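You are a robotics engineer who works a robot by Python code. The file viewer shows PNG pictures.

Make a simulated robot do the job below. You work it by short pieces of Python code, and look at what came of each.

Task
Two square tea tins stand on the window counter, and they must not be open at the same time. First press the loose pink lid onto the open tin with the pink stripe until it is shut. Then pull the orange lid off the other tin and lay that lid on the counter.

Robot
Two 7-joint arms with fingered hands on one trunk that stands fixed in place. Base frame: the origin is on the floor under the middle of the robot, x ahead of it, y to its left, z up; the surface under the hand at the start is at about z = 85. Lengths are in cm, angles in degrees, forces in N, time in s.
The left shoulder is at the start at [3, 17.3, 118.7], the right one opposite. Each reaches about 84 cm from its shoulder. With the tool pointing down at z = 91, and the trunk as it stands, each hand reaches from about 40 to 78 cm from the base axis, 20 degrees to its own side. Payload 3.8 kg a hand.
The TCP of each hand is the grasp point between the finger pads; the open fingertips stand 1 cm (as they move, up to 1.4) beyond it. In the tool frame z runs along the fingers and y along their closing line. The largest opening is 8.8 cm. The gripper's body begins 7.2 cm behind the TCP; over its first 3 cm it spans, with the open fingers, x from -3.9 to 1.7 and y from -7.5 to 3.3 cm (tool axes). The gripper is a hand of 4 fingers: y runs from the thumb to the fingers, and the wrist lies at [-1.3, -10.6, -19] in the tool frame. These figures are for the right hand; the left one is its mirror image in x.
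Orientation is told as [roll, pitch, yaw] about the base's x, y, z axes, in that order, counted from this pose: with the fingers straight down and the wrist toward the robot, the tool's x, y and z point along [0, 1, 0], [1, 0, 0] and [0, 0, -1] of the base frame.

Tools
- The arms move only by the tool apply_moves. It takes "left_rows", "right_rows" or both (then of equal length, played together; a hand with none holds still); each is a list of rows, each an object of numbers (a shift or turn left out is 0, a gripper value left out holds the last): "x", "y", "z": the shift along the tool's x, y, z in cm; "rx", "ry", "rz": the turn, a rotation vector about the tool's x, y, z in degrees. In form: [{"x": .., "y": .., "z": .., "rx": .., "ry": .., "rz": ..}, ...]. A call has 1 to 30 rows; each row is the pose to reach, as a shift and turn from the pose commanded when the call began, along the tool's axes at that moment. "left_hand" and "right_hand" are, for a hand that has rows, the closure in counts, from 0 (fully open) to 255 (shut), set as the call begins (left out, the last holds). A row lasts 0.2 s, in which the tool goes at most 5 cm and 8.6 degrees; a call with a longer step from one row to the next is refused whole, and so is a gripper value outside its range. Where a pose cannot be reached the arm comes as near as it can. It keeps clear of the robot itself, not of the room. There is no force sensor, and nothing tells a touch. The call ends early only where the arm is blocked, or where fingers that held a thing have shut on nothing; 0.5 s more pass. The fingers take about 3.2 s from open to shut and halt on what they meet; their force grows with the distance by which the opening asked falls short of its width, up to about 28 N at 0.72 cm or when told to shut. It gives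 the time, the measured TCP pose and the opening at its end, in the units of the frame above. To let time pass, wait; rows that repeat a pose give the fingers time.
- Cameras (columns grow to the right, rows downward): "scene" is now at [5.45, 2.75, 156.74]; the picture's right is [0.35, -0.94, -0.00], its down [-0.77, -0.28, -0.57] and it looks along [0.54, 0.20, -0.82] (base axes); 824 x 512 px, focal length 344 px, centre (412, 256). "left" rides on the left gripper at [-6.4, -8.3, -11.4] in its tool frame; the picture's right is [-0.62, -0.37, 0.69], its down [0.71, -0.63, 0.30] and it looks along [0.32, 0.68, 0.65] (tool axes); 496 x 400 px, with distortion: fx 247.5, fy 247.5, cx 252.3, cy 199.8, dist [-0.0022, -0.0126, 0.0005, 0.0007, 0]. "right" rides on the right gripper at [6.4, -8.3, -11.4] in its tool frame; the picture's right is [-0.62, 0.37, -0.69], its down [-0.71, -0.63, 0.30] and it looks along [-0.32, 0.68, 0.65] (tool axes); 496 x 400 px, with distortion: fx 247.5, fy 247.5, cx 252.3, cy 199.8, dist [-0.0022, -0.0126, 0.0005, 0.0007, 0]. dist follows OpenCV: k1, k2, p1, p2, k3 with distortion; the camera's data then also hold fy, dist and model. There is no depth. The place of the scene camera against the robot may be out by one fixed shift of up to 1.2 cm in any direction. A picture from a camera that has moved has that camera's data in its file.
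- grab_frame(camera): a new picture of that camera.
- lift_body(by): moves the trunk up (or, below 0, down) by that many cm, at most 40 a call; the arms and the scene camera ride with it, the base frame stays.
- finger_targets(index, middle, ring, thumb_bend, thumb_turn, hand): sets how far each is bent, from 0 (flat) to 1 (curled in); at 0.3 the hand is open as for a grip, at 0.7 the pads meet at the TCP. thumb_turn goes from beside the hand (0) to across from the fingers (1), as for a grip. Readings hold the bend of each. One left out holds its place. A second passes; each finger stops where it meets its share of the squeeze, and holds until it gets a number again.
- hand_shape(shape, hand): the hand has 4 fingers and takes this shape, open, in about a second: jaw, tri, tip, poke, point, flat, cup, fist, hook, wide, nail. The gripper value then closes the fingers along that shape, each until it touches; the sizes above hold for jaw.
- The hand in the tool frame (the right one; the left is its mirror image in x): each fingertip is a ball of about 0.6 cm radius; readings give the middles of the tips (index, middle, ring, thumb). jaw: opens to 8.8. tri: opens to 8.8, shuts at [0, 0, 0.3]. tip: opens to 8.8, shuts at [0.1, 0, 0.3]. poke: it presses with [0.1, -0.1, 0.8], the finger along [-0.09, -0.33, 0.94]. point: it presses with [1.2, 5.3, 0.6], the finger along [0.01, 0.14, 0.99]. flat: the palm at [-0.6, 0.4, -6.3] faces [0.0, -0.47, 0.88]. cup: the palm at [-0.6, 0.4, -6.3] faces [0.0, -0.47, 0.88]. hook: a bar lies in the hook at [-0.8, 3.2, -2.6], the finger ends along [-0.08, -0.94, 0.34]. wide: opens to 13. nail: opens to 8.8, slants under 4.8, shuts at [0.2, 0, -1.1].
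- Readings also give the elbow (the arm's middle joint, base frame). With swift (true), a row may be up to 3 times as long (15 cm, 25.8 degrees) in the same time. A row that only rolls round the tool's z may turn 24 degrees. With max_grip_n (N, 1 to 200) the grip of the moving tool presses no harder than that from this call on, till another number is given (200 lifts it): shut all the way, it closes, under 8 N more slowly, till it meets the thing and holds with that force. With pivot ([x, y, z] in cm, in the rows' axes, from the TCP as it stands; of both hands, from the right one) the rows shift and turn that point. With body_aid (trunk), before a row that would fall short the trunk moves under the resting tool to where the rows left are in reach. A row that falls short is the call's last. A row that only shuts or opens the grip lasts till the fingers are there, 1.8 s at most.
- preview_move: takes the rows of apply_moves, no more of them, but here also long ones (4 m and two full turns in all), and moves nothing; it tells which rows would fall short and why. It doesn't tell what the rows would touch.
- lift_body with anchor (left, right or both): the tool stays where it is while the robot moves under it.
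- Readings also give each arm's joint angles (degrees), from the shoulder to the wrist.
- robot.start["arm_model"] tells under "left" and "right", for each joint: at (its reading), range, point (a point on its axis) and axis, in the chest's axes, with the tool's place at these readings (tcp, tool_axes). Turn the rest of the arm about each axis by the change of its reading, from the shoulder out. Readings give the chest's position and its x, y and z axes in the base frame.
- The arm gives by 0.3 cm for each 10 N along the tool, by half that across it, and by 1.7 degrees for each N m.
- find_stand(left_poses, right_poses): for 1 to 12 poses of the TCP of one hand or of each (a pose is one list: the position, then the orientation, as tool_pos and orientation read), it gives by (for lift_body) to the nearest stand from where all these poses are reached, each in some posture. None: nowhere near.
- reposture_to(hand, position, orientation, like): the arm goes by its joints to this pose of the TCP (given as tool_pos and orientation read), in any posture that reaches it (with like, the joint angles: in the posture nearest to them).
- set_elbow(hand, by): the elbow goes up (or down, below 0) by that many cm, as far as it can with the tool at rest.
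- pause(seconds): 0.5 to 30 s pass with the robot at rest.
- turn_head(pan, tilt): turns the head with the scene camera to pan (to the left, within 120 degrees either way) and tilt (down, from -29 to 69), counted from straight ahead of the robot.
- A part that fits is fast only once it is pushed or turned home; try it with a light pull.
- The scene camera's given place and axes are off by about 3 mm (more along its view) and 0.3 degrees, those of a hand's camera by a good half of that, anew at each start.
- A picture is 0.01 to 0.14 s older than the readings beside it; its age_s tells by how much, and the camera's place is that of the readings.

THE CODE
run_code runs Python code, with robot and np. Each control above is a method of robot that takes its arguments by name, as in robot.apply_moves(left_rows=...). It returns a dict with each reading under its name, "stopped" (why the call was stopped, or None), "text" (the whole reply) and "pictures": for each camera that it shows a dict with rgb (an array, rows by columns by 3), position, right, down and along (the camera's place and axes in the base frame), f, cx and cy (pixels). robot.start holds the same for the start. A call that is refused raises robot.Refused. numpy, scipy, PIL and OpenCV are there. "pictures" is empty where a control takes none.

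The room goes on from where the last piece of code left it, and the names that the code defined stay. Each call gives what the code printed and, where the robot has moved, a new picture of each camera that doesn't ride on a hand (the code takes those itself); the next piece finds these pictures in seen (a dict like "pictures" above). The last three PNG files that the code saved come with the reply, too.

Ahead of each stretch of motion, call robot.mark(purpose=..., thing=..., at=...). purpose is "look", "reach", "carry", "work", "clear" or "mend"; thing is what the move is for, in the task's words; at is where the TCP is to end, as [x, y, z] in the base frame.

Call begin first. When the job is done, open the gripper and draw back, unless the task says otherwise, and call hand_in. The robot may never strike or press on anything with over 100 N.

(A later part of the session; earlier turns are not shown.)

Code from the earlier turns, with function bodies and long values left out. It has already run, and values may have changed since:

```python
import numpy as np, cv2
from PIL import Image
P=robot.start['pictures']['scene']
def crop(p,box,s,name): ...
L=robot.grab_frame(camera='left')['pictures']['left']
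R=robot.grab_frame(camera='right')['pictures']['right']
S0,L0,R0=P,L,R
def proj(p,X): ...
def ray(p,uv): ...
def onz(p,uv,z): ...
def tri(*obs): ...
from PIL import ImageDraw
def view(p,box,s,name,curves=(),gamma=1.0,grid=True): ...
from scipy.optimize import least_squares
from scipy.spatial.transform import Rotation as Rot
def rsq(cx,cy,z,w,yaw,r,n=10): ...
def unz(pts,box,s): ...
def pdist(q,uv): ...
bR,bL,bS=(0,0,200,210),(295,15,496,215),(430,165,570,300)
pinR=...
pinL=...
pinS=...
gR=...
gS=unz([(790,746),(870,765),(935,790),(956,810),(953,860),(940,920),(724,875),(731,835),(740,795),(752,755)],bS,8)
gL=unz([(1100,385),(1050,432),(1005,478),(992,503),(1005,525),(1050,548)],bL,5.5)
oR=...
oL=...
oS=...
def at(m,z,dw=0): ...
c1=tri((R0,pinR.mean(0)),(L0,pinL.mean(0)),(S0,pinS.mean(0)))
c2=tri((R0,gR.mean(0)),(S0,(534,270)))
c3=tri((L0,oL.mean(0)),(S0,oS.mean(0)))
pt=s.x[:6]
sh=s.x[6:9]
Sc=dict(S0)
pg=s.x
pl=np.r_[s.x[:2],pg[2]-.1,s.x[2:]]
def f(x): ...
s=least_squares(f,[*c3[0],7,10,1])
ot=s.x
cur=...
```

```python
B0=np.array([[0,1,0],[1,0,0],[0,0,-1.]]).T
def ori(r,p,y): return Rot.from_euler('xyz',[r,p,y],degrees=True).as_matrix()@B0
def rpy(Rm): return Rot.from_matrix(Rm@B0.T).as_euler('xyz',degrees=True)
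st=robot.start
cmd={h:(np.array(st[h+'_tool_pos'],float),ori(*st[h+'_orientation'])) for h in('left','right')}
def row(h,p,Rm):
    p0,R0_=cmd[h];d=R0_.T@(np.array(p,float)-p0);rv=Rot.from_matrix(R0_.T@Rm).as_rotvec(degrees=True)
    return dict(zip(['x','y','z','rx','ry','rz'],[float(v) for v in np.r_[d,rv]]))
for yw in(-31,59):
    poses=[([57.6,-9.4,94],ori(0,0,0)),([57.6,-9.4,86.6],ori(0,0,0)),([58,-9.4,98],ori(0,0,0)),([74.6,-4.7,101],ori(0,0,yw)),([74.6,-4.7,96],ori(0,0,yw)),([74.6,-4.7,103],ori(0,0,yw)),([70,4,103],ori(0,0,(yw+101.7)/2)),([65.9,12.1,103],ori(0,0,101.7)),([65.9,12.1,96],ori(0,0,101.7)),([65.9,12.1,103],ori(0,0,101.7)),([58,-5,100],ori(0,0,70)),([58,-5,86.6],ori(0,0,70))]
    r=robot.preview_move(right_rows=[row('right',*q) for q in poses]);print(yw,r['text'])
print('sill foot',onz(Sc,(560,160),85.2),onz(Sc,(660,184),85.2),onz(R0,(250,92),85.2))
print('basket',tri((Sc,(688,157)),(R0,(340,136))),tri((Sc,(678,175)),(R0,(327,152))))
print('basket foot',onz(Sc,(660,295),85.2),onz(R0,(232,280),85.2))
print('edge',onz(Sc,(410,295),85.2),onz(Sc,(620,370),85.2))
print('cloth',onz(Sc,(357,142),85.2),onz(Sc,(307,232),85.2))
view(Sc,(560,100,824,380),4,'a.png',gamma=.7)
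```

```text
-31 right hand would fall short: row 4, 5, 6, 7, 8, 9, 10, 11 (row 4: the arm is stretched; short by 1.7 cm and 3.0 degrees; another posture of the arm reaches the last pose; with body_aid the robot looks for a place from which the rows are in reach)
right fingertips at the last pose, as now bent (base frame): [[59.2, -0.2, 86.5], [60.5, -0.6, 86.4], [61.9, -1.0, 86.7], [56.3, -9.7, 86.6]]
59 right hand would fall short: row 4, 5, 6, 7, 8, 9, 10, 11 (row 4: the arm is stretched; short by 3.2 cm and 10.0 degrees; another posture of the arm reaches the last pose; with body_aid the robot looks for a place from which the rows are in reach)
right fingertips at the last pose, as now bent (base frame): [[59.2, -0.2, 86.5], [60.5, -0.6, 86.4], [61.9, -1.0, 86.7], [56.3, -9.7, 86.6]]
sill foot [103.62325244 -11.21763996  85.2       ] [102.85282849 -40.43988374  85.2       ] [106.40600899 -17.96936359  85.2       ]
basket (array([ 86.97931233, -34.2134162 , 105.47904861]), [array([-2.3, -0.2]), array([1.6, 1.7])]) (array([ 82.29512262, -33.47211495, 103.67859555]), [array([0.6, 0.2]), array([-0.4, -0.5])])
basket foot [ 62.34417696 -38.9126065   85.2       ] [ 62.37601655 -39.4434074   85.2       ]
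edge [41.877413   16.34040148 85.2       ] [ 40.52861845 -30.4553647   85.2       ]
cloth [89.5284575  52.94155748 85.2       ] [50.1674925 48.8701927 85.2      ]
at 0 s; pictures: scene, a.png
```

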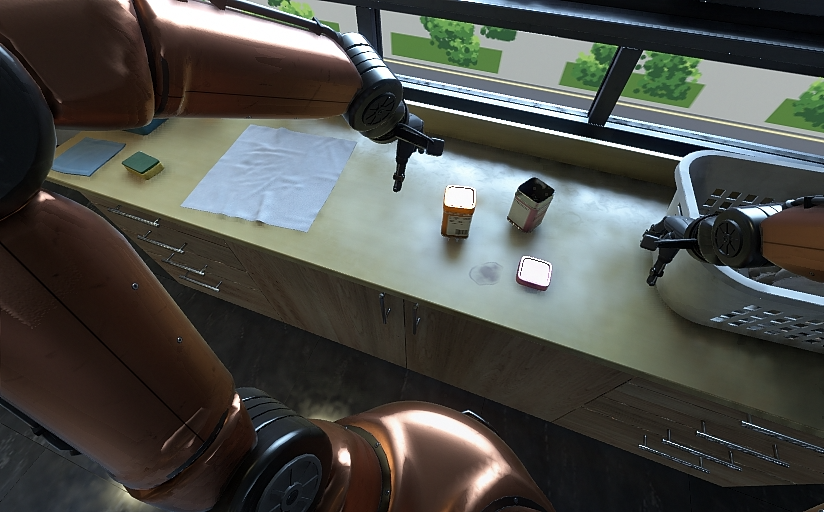

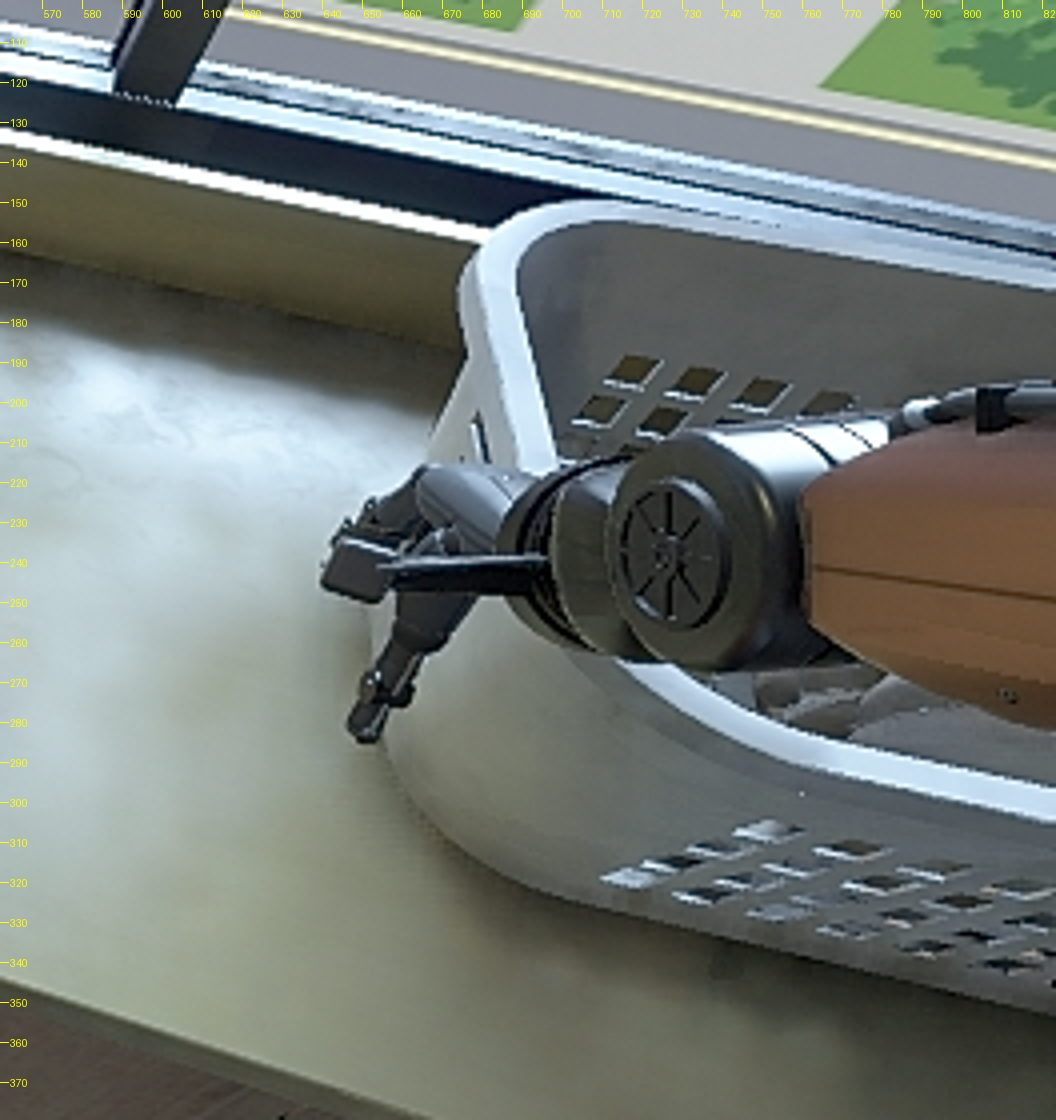

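```python
AM=robot.start['arm_model']
def fk(h,q,chest=np.array([0,0.03,118.62])):
    m=AM[h];T=np.eye(4);pts=[]
    for a,p,q0,qq in zip(m['axis'],m['point'],m['at'],q):
        pts.append((T@np.r_[p,1])[:3]+chest)
        Rm=Rot.from_rotvec(np.radians(qq-q0)*np.array(a)/np.linalg.norm(a)).as_matrix();M=np.eye(4);M[:3,:3]=Rm;M[:3,3]=np.array(p)-Rm@np.array(p);T=T@M
    return (T@np.r_[m['tcp'],1])[:3]+chest,T[:3,:3]@np.array(m['tool_axes']).T,np.array(pts)
for e in(2,10,20,30,40,50,60):
    q=list(AM['right']['at']);q[3]=e;pts=fk('right',q)[2];print(e,np.linalg.norm(pts[5]-pts[1]).round(1),end='; ')
print()
tips=np.array([[.5,4.35,.45],[-.92,4.35,.55],[-2.25,4.35,.27],[0,-4.35,.33]])
for ro,pi in((10,-3),(15,-3),(18,-4),(20,-4)):
    Rm=ori(ro,pi,-31);w=np.array([74.6,-4.7,96.3])+Rm@np.array([-1.3,-10.6,-19])
    print(ro,pi,np.linalg.norm(w-[3,-17.3,118.7]).round(1),(ori(ro,pi,0)@tips.T).T.round(2).tolist())
    poses=[([57.6,-9.4,94],ori(ro,pi,0)),([57.6,-9.4,86.6],ori(ro,pi,0)),([58,-9.4,98],ori(ro,pi,0)),([74.7,-4.5,100.5],ori(ro,pi,-31)),([74.7,-4.5,95],ori(ro,pi,-31)),([74.6,-4.7,101],ori(ro,pi,-31))]
    r=robot.preview_move(right_rows=[row('right',*q) for q in poses]);print(r['text'].split('\n')[0])
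for yw in(11.7,101.7):
  for ro in (0,-10,-15,-20):
    Rm=ori(ro,-2,yw);w=np.array([65.9,12.1,96.3])+Rm@np.array([-1.3,-10.6,-19]);print('R on orange',yw,ro,w.round(1),np.linalg.norm(w-[3,-17.3,118.7]).round(1))
for yw in(11.7,-78.3):
    Rm=ori(0,0,yw);w=np.array([65.9,12.1,96.3])+Rm@np.array([1.3,-10.6,-19]);print('L on orange',yw,w.round(1),np.linalg.norm(w-[3,17.3,118.7]).round(1))
```

```text
2 62.1; 10 62.4; 20 62.3; 30 61.7; 40 60.7; 50 59.2; 60 57.3; 
10 -3 61.3 [[4.36, 0.57, -0.13], [4.38, -0.81, -0.47], [4.38, -2.17, -0.43], [-4.33, 0.06, -0.55]]
every row is in reach
15 -3 60.2 [[4.36, 0.6, -0.08], [4.38, -0.75, -0.54], [4.39, -2.1, -0.61], [-4.33, 0.09, -0.55]]
every row is in reach
18 -4 59.4 [[4.36, 0.61, 0.03], [4.4, -0.71, -0.5], [4.41, -2.06, -0.65], [-4.32, 0.1, -0.62]]
every row is in reach
20 -4 59.1 [[4.36, 0.62, 0.05], [4.4, -0.68, -0.53], [4.41, -2.02, -0.72], [-4.32, 0.11, -0.61]]
every row is in reach
R on orange 11.7 0 [ 55.1   8.5 114.9] 58.3
R on orange 11.7 -10 [ 54.5  11.8 114.9] 59.2
R on orange 11.7 -15 [ 54.1  13.4 114.6] 59.8
R on orange 11.7 -20 [ 53.8  15.  114.2] 60.4
R on orange 101.7 0 [ 69.5   1.3 114.9] 69.1
R on orange 101.7 -10 [ 66.2   0.7 114.9] 65.8
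R on orange 101.7 -15 [ 64.6   0.3 114.6] 64.2
R on orange 101.7 -20 [ 63.    0.  114.2] 62.6
L on orange 11.7 [ 55.3  11.2 115.3] 52.7
L on orange -78.3 [ 65.   22.7 115.3] 62.4
at 0 s; pictures: scene
```

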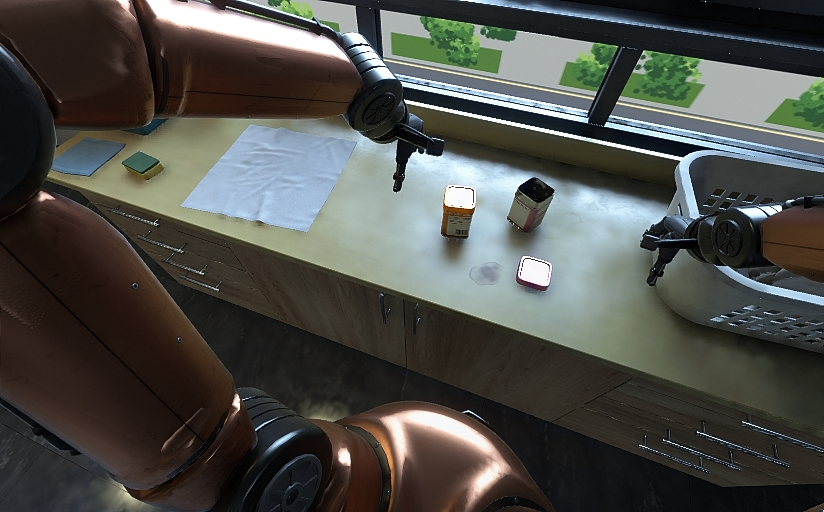

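```python
from scipy.interpolate import PchipInterpolator
def plan(h,wps,v=3.0,w=6.0,n=None):
    p0,Q0=cmd[h]
    K=[np.zeros(6)]+[np.r_[np.array(p,float)-p0,Rot.from_matrix(Rm@Q0.T).as_rotvec(degrees=True)] for p,Rm in wps]
    K=np.array(K);d=np.diff(K,axis=0)
    s=np.r_[0,np.cumsum(np.maximum(np.maximum(np.linalg.norm(d[:,:3],axis=1)/v,np.linalg.norm(d[:,3:],axis=1)/w),1e-3))]
    if n is None: n=int(min(30,max(2,np.ceil(s[-1]*1.5))))
    t=np.arange(1,n+1)/n;u=(3*t*t-2*t**3)*s[-1]
    X=PchipInterpolator(s,K)(u)
    return [row(h,p0+x[:3],Rot.from_rotvec(x[3:],degrees=True).as_matrix()@Q0) for x in X]
def show(r,hs=('right',)):
    print('t',r['t'],'stopped',r['stopped'],'chest',r.get('chest position'))
    for h in hs:
        print(h,{k[len(h)+1:]:r[k] for k in r if k.startswith(h+'_')})
last=None
def go(h,wps,v=3.0,w=6.0,n=None,**kw):
    global last
    rows=plan(h,wps,v,w,n)
    pv=robot.preview_move(**{h+'_rows':rows})['text']
    if not pv.startswith('every row'): print('NOT MOVED',pv);return None
    r=robot.apply_moves(**{h+'_rows':rows},**kw);last=r
    cmd[h]=(np.array(wps[-1][0],float),wps[-1][1])
    if r['stopped']: print(r['text'])
    show(r,(h,));return r
def grab(c): return robot.grab_frame(camera=c)['pictures'][c]
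G0=ori(14,-3,-0.3)
robot.mark(purpose='reach',thing='pink lid',at=[57.55,-9.2,86.6])
r=go('right',[([56.5,-11.5,97],ori(12,-2.5,0)),([57.55,-9.2,91],G0)])
print(r['text'])
R1=grab('right');S1=grab('scene')
view(R1,(0,0,496,400),2.4,'r.png',cur,.7,grid=False)
```

```text
t 3.1 stopped None chest [-0.0, 0.08, 118.66]
right {'tool_pos': [57.45, -9.17, 90.99], 'orientation': [14.2, -3.0, 0.1], 'finger_gap': 8.77, 'shape': 'jaw', 'bend': [0.3, 0.3, 0.3, 0.3, 0.97], 'fingertips': [[0.52, 4.9, 0.19], [-0.94, 4.99, 0.29], [-2.2, 4.98, -0.02], [0.0, -5.03, 0.06]], 'joint angles': [-14.3, 56.9, -20.8, 103.0, -23.0, -19.7, 30.5], 'elbow': [31.29, -16.78, 134.72]}
t: 3.1
left_tool_pos: [47.41, 18.36, 118.6]
left_orientation: [0.0, 0.1, 0.0]
left_finger_gap: 8.73
left_shape: jaw
left_bend: [0.3, 0.3, 0.3, 0.3, 0.97]
left_fingertips: [[-0.5, 4.94, 0.24], [0.86, 4.98, 0.28], [2.31, 5.06, 0.04], [-0.06, -4.96, 0.05]]
left_joint angles: [-7.7, 6.4, -0.4, 116.1, -46.4, 28.7, 36.4]
left_elbow: [10.08, 27.03, 148.68]
right_tool_pos: [57.45, -9.17, 90.99]
right_orientation: [14.2, -3.0, 0.1]
right_finger_gap: 8.77
right_shape: jaw
right_bend: [0.3, 0.3, 0.3, 0.3, 0.97]
right_fingertips: [[0.52, 4.9, 0.19], [-0.94, 4.99, 0.29], [-2.2, 4.98, -0.02], [0.0, -5.03, 0.06]]
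right_joint angles: [-14.3, 56.9, -20.8, 103.0, -23.0, -19.7, 30.5]
right_elbow: [31.29, -16.78, 134.72]
right joints allow a turn about the tool's z of: [140.0, -30.0]
trunk travel left (down, up): [-19.4, 39.6]
chest position: [-0.0, 0.08, 118.66]
chest axes: [[1.0, 0.0, -0.0002], [0.0, 1.0, -0.0001], [0.0002, 0.0001, 1.0]]
head pan, tilt: [20.3, 54.9]
at 3 s; pictures: scene, r.png
```

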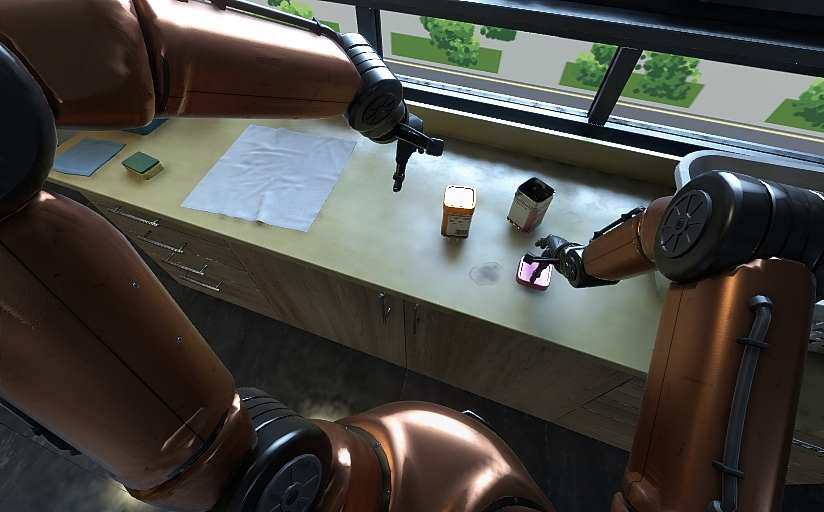

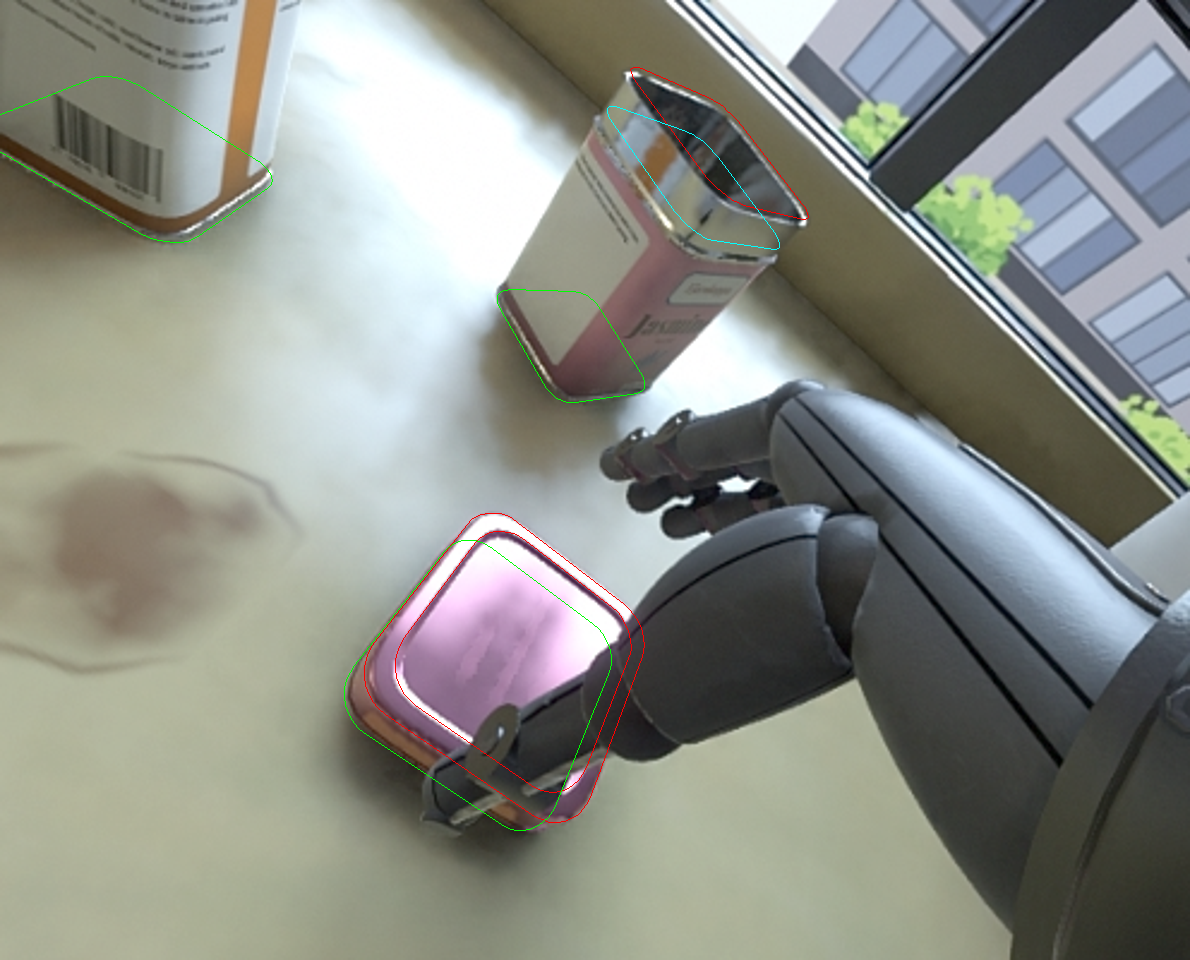

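```python
def pose(r,h): return np.array(r[h+'_tool_pos'],float),ori(*r[h+'_orientation'])
def tipsW(r,h):
    p,Q=pose(r,h);return p+np.array(r[h+'_fingertips'])@Q.T
def ball(p,c,rad=.6):
    d=c-p['position'];d/=np.linalg.norm(d);a=np.cross(d,[0,0,1.]);a/=np.linalg.norm(a);b=np.cross(d,a);t=np.linspace(0,2*np.pi,30)
    return c+rad*(np.outer(np.cos(t),a)+np.outer(np.sin(t),b))
r1=r
tb=[(ball(R1,c),'yellow') for c in tipsW(r,'right')]
b1=(130,165,320,360)
view(R1,b1,6,'r.png',tb,.7)
b2=(195,15,350,180)
view(R1,b2,7,'l.png',[],.7)
b3=(0,0,140,120)
view(R1,b3,7,'a.png',[],.7)
```

```text
at 3 s; pictures: r.png, l.png, a.png
```

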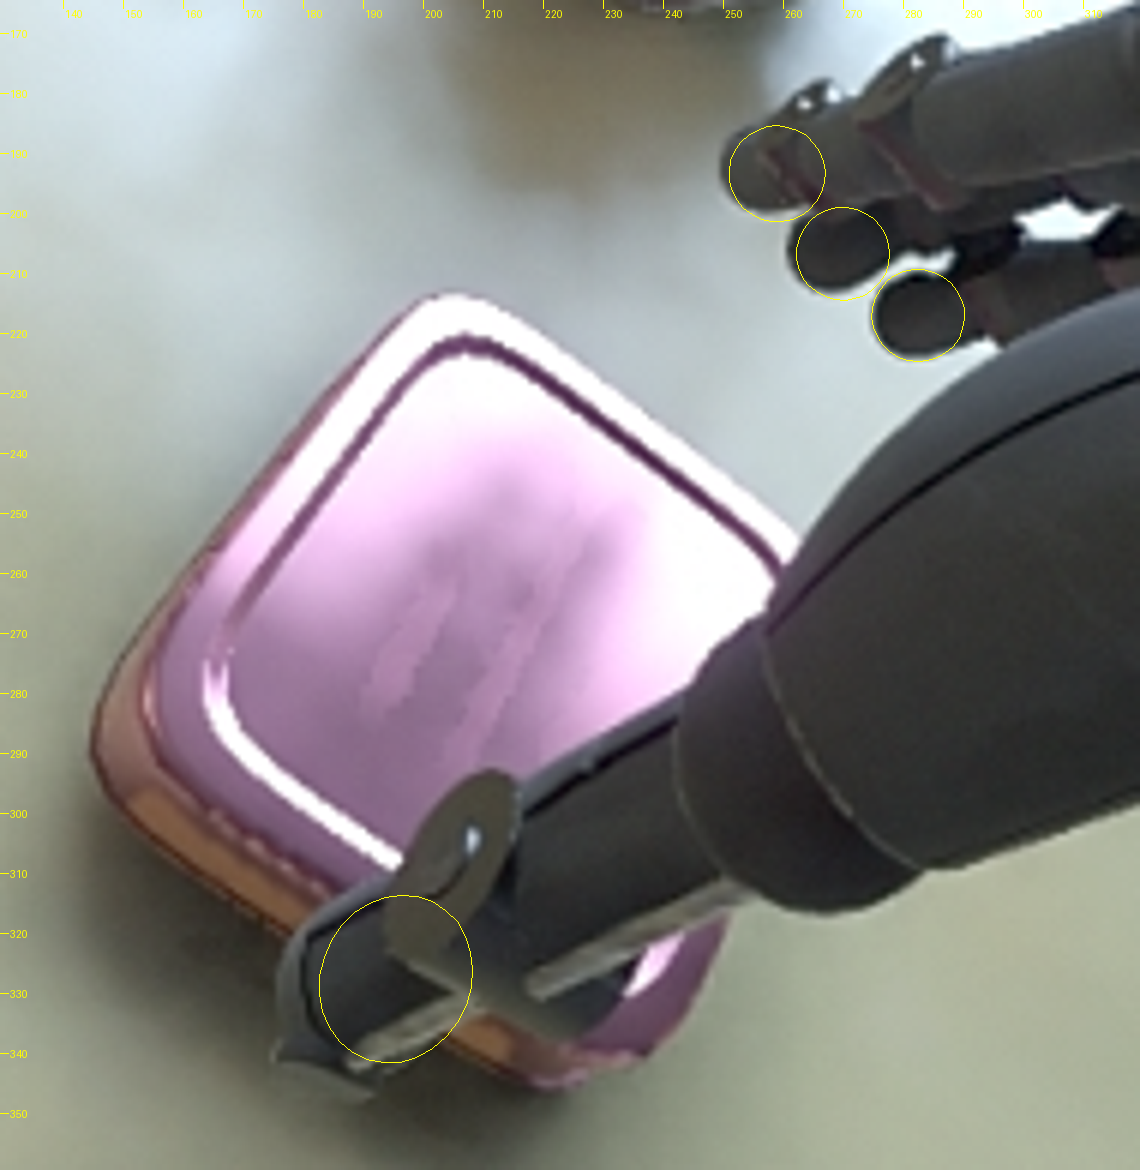

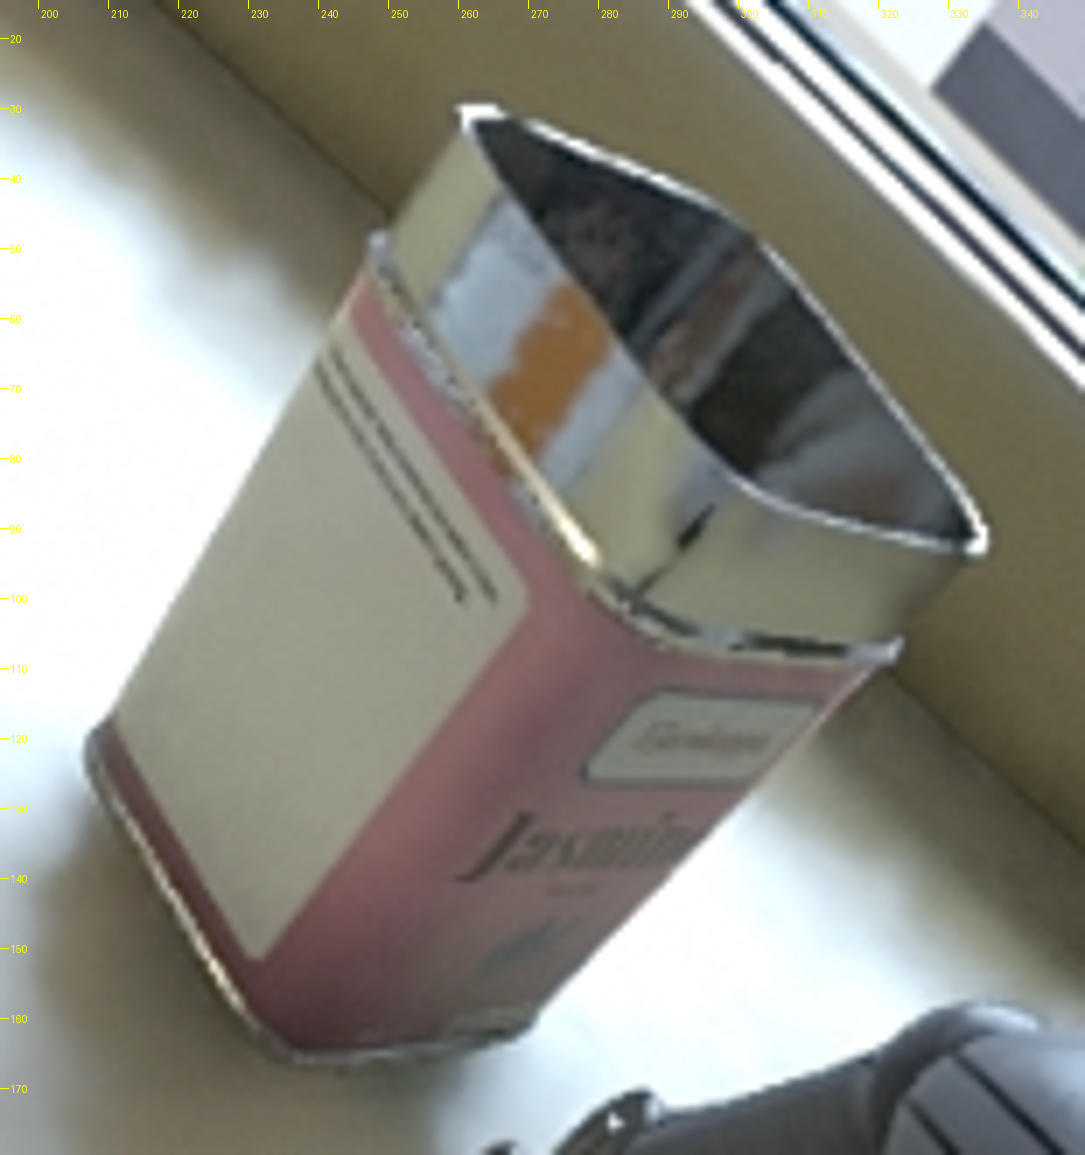

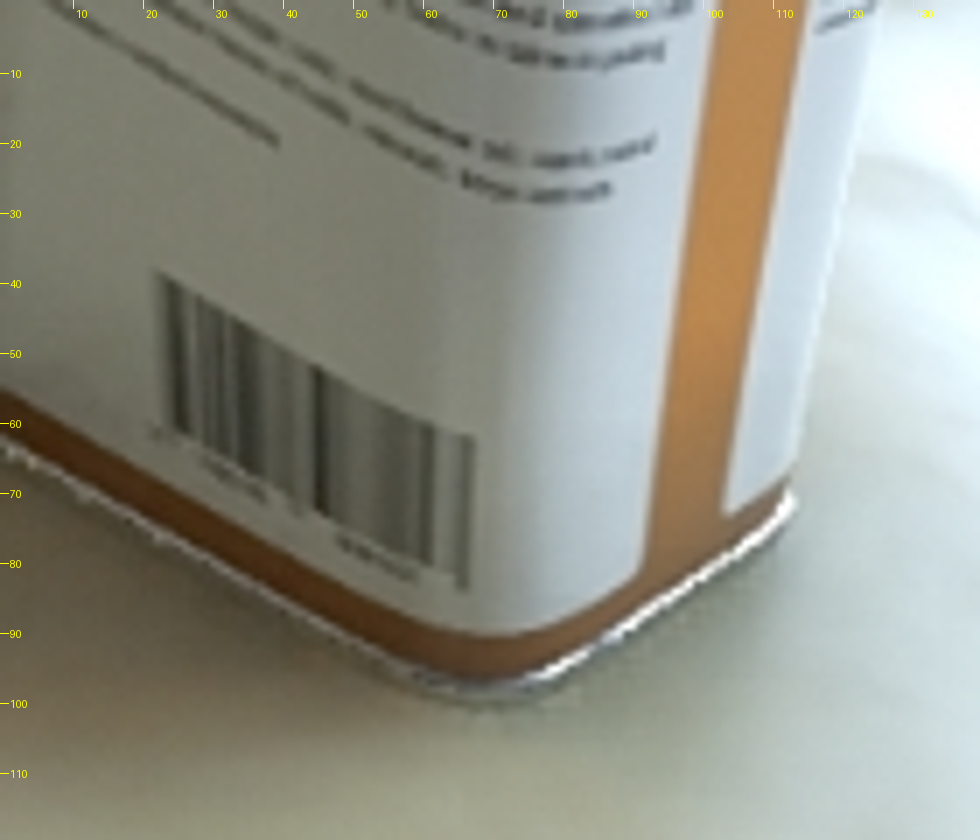

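```python
g1=unz([(465,344),(500,354),(560,395),(640,455),(720,517),(765,556),(430,360),(390,405),(330,485),(270,568),(232,625),(215,685),(228,730),(262,768),(330,815),(390,857),(640,980),(665,945)],b1,6)
bot1=unz([(91,745),(100,775),(130,818),(200,878),(280,937),(105,693),(150,622),(220,535),(300,430),(490,1068),(540,1090)],b1,6)
botR=unz([(47,880),(60,912),(120,968),(200,1035),(270,1093),(320,1116),(370,1110),(420,1078),(500,1018)],bR,5.5)
top1=unz([(455,292),(490,301),(560,352),(650,421),(740,490),(790,530)],b1,6)
def f(x):
    cx,cy,yw,zg,wg,rg,zb,wb,rb=x
    G=rsq(cx,cy,zg,wg,yw,rg);Bt=rsq(cx,cy,zb,wb,yw,rb)
    return np.r_[pdist(proj(R0,G),gR),pdist(proj(R1,G),g1),pdist(proj(R0,Bt),botR),pdist(proj(R1,Bt),bot1)]
s=least_squares(f,[57.55,-9.7,0,87.1,6.4,1.1,85.1,7.5,1.4]);print('lid',s.x.round(2),np.std(s.fun));lidfit=s.x
rim1=unz([(470,112),(540,128),(610,157),(690,194),(750,235),(800,288),(860,358),(920,435),(970,508),(983,540),(950,546),(880,531),(810,513),(750,483),(700,438),(650,378),(570,272),(500,178)],b2,7)
foot1=unz([(85,760),(110,815),(170,910),(230,1005),(265,1048),(310,1068),(380,1068),(450,1056),(515,1040)],b2,7)
footR=unz([(545,375),(555,420),(580,490),(605,550),(640,577),(700,587),(780,594),(835,595)],bR,5.5)
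bead1=unz([(375,245),(400,305),(450,380),(510,460),(575,545),(630,606),(690,638),(760,648),(850,654),(895,650)],b2,7)
beadR=unz([(660,105),(675,175),(700,255),(722,315),(755,347),(800,364),(880,385),(960,403)],bR,5.5)
def f(x):
    cx,cy,yw,z,w,r,zb,wb,z2,w2=x
    C=rsq(cx,cy,z,w,yw,r);F=rsq(cx,cy,zb,wb,yw,r+(wb-w)/2);D=rsq(cx,cy,z2,w2,yw,r+(w2-w)/2)
    return np.r_[pdist(proj(R0,C),pinR),pdist(proj(R1,C),rim1),pdist(proj(R0,F),footR),pdist(proj(R1,F),foot1),pdist(proj(R0,D),beadR),pdist(proj(R1,D),bead1)]
s=least_squares(f,[74.6,-4.7,-31,96.6,7.1,1.3,85.1,7.3,94.8,7.4]);print('tin',s.x.round(2),np.std(s.fun));tinfit=s.x
np.set_printoptions(suppress=True,precision=2)
print(tipsW(r1,'right'))
```

```text
lid [57.5  -9.76 -0.39 87.24  6.2   1.11 85.57  7.53  1.41] 0.4942226557846227
tin [ 74.82  -4.65 -30.65  96.42   7.24   1.42  85.36   7.83  94.51   7.62] 0.527237164030648
[[ 62.35  -8.61  91.19]
 [ 62.46 -10.    90.74]
 [ 62.45 -11.3   90.73]
 [ 52.43  -9.16  90.67]]
at 3 s; pictures: none, as the robot has not moved
```

```python
G0=ori(13.8,-3,-0.6)
robot.mark(purpose='reach',thing='pink lid',at=[57.6,-9.25,86.8])
r=go('right',[([57.6,-9.25,86.8],G0)],v=1.5)
print(tipsW(r,'right'))
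R2=grab('right')
Z=dict(x=0,y=0,z=0)
r=robot.apply_moves(right_rows=[Z],right_hand=255,max_grip_n=22);show(r);print(tipsW(r,'right'));r3=r
R3=grab('right')
def lidcur(cx,cy,yw,zg): return [(rsq(cx,cy,zg,6.2,yw,1.11),'red'),(rsq(cx,cy,zg-1.67,7.53,yw,1.41),'lime')]
view(R2,(130,130,360,380),4,'l.png',lidcur(*lidfit[:4]),.7)
view(R3,(130,130,360,380),4,'r.png',lidcur(*lidfit[:4]),.7)
```

```text
t 4.6 stopped None chest [-0.0, 0.08, 118.63]
right {'tool_pos': [57.54, -9.34, 86.8], 'orientation': [14.1, -2.9, -0.4], 'finger_gap': 8.77, 'shape': 'jaw', 'bend': [0.3, 0.3, 0.3, 0.3, 0.97], 'fingertips': [[0.52, 4.9, 0.19], [-0.94, 4.99, 0.29], [-2.2, 4.98, -0.02], [0.0, -5.03, 0.06]], 'joint angles': [-14.0, 63.8, -22.9, 99.9, -23.3, -23.8, 33.3], 'elbow': [32.56, -15.8, 131.25]}
[[ 62.44  -8.82  86.99]
 [ 62.54 -10.22  86.54]
 [ 62.52 -11.51  86.54]
 [ 52.52  -9.29  86.49]]
t 5.7 stopped None chest [-0.01, 0.08, 118.63]
right {'tool_pos': [57.67, -9.22, 87.01], 'orientation': [14.3, -3.2, -0.4], 'finger_gap': 7.64, 'shape': 'jaw', 'bend': [0.36, 0.35, 0.35, 0.36, 0.97], 'fingertips': [[0.55, 4.35, 0.26], [-1.09, 4.46, 0.32], [-2.44, 4.49, 0.01], [0.16, -4.41, 0.33]], 'joint angles': [-14.1, 63.9, -22.9, 99.9, -23.3, -23.9, 33.2], 'elbow': [32.77, -15.62, 131.17]}
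[[ 62.02  -8.65  87.14]
 [ 62.15 -10.23  86.68]
 [ 62.17 -11.61  86.65]
 [ 53.28  -8.95  86.48]]
at 6 s; pictures: scene, l.png, r.png
```

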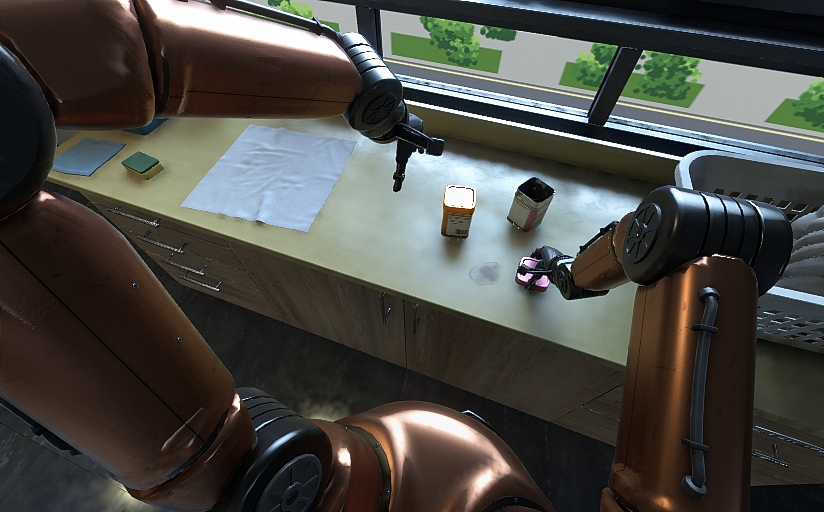

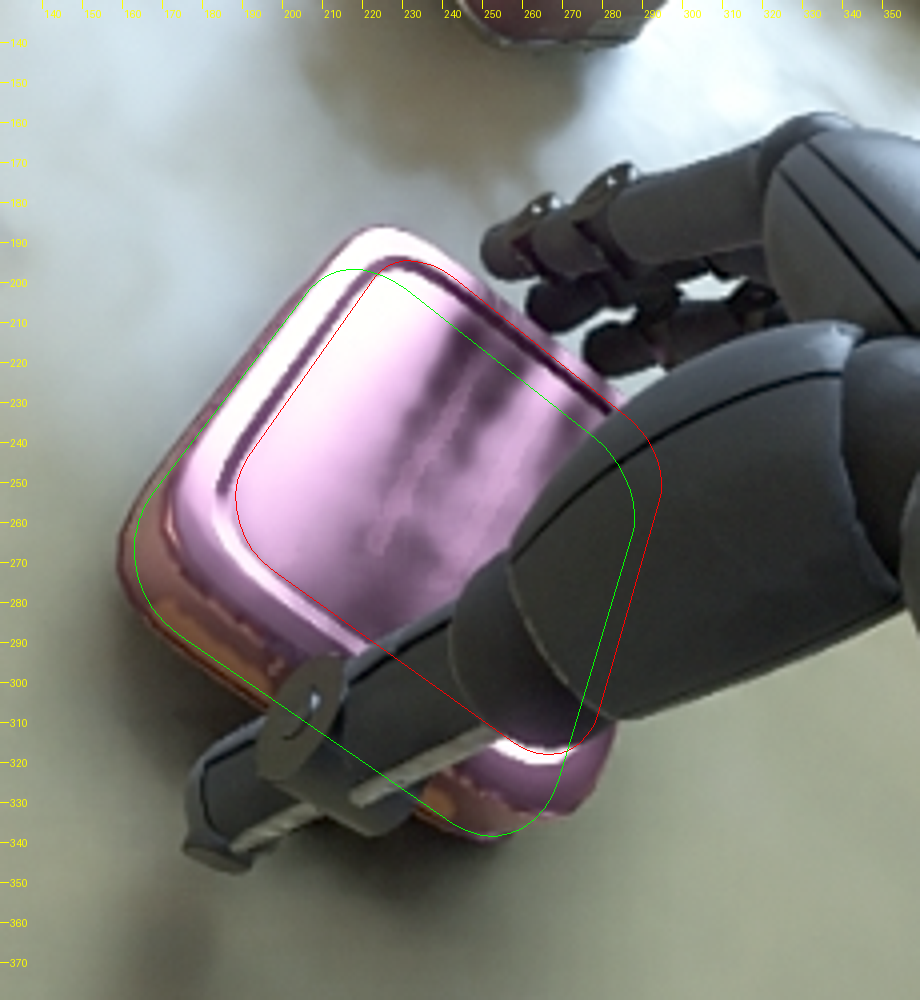

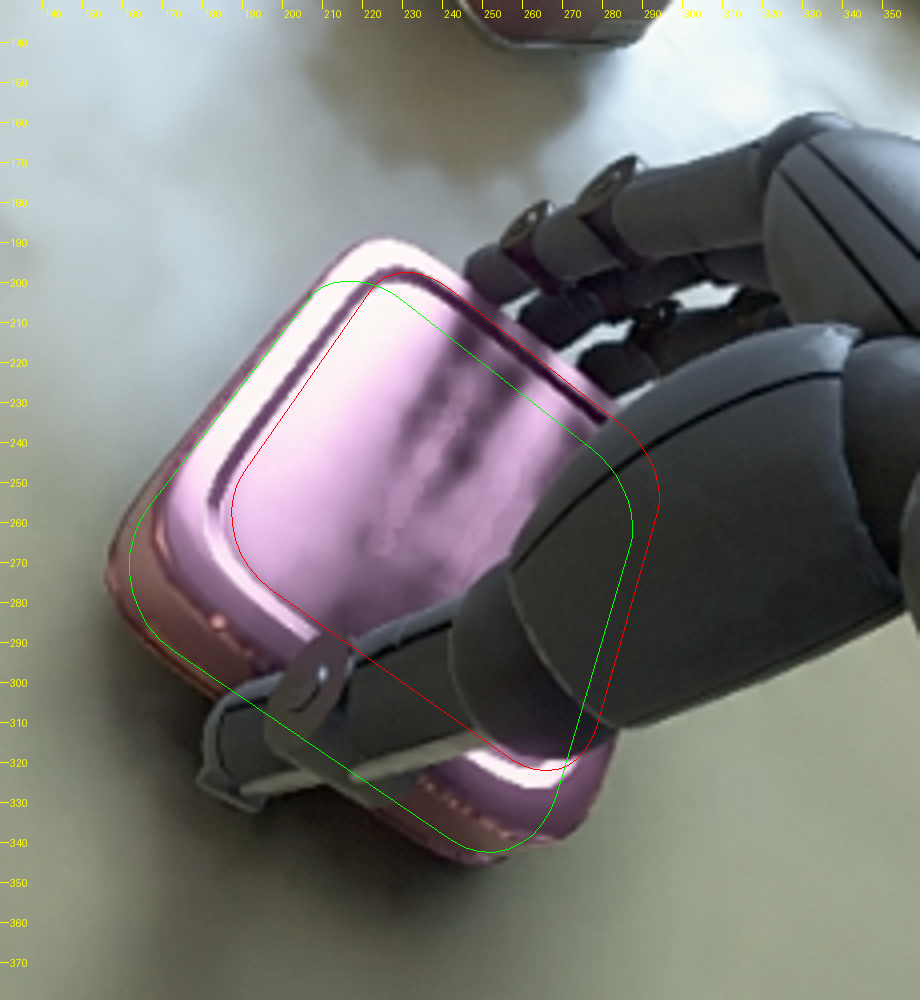

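```python
Rz=lambda a:Rot.from_euler('z',a,degrees=True).as_matrix()
G1=Rz(-30.3)@G0
off=Rz(-30.3)@np.array([0.1,0.4,0])
hv=np.array([74.75,-4.65,101])+off
robot.mark(purpose='carry',thing='pink lid',at=[float(hv[0]),float(hv[1]),96.5])
r=go('right',[([58.0,-9.15,92],G0),([64,-7.4,101],Rz(-14)@G0),(hv,G1)],v=2.6,w=5);r4=r
R4=grab('right');L4=grab('left');S4=grab('scene')
def tincur(t): return [(rsq(t[0],t[1],t[3],t[4],t[2],t[5]),'red'),(rsq(t[0],t[1],t[8],t[9],t[2],t[5]+.15),'cyan')]
b4=(110,160,320,380)
view(R4,b4,5.2,'r.png',[],.7)
view(L4,(310,0,440,125),8,'l.png',[],.7)
view(S4,(490,140,600,250),9,'a.png',[],.7)
```

```text
t: 6.9
left_tool_pos: [47.36, 18.32, 118.66]
left_orientation: [0.0, 0.1, 0.0]
left_finger_gap: 8.73
left_shape: jaw
left_bend: [0.3, 0.3, 0.3, 0.3, 0.97]
left_fingertips: [[-0.5, 4.94, 0.24], [0.86, 4.98, 0.28], [2.31, 5.06, 0.04], [-0.06, -4.96, 0.05]]
left_joint angles: [-7.8, 6.3, -0.3, 116.1, -46.3, 28.9, 36.4]
left_elbow: [10.08, 27.03, 148.68]
right_tool_pos: [58.02, -9.12, 91.97]
right_orientation: [14.2, -3.2, -0.4]
right_finger_gap: 1.36
right_shape: jaw
right_bend: [0.65, 0.6, 0.44, 0.66, 1.0]
right_fingertips: [[0.51, 1.18, 0.43], [-0.94, 1.74, 0.34], [-2.33, 3.53, 0.01], [-0.01, -1.02, 0.24]]
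right_joint angles: [-15.4, 56.1, -21.7, 102.5, -24.7, -18.3, 33.2]
right_elbow: [30.72, -16.73, 135.14]
right joints allow a turn about the tool's z of: [140.0, -30.0]
trunk travel left (down, up): [-19.3, 39.7]
chest position: [-0.02, 0.08, 118.64]
chest axes: [[1.0, 0.0, 0.0], [0.0, 1.0, -0.0001], [0.0, 0.0001, 1.0]]
head pan, tilt: [20.3, 54.9]
stopped in row 5 (right hand): the held thing left the tool; the commanded pose is now the measured one
t 6.9 stopped stopped in row 5 (right hand): the held thing left the tool; the commanded pose is now the measured one chest [-0.02, 0.08, 118.64]
right {'tool_pos': [58.02, -9.12, 91.97], 'orientation': [14.2, -3.2, -0.4], 'finger_gap': 1.36, 'shape': 'jaw', 'bend': [0.65, 0.6, 0.44, 0.66, 1.0], 'fingertips': [[0.51, 1.18, 0.43], [-0.94, 1.74, 0.34], [-2.33, 3.53, 0.01], [-0.01, -1.02, 0.24]], 'joint angles': [-15.4, 56.1, -21.7, 102.5, -24.7, -18.3, 33.2], 'elbow': [30.72, -16.73, 135.14]}
at 7 s; pictures: scene, r.png, l.png, a.png
```

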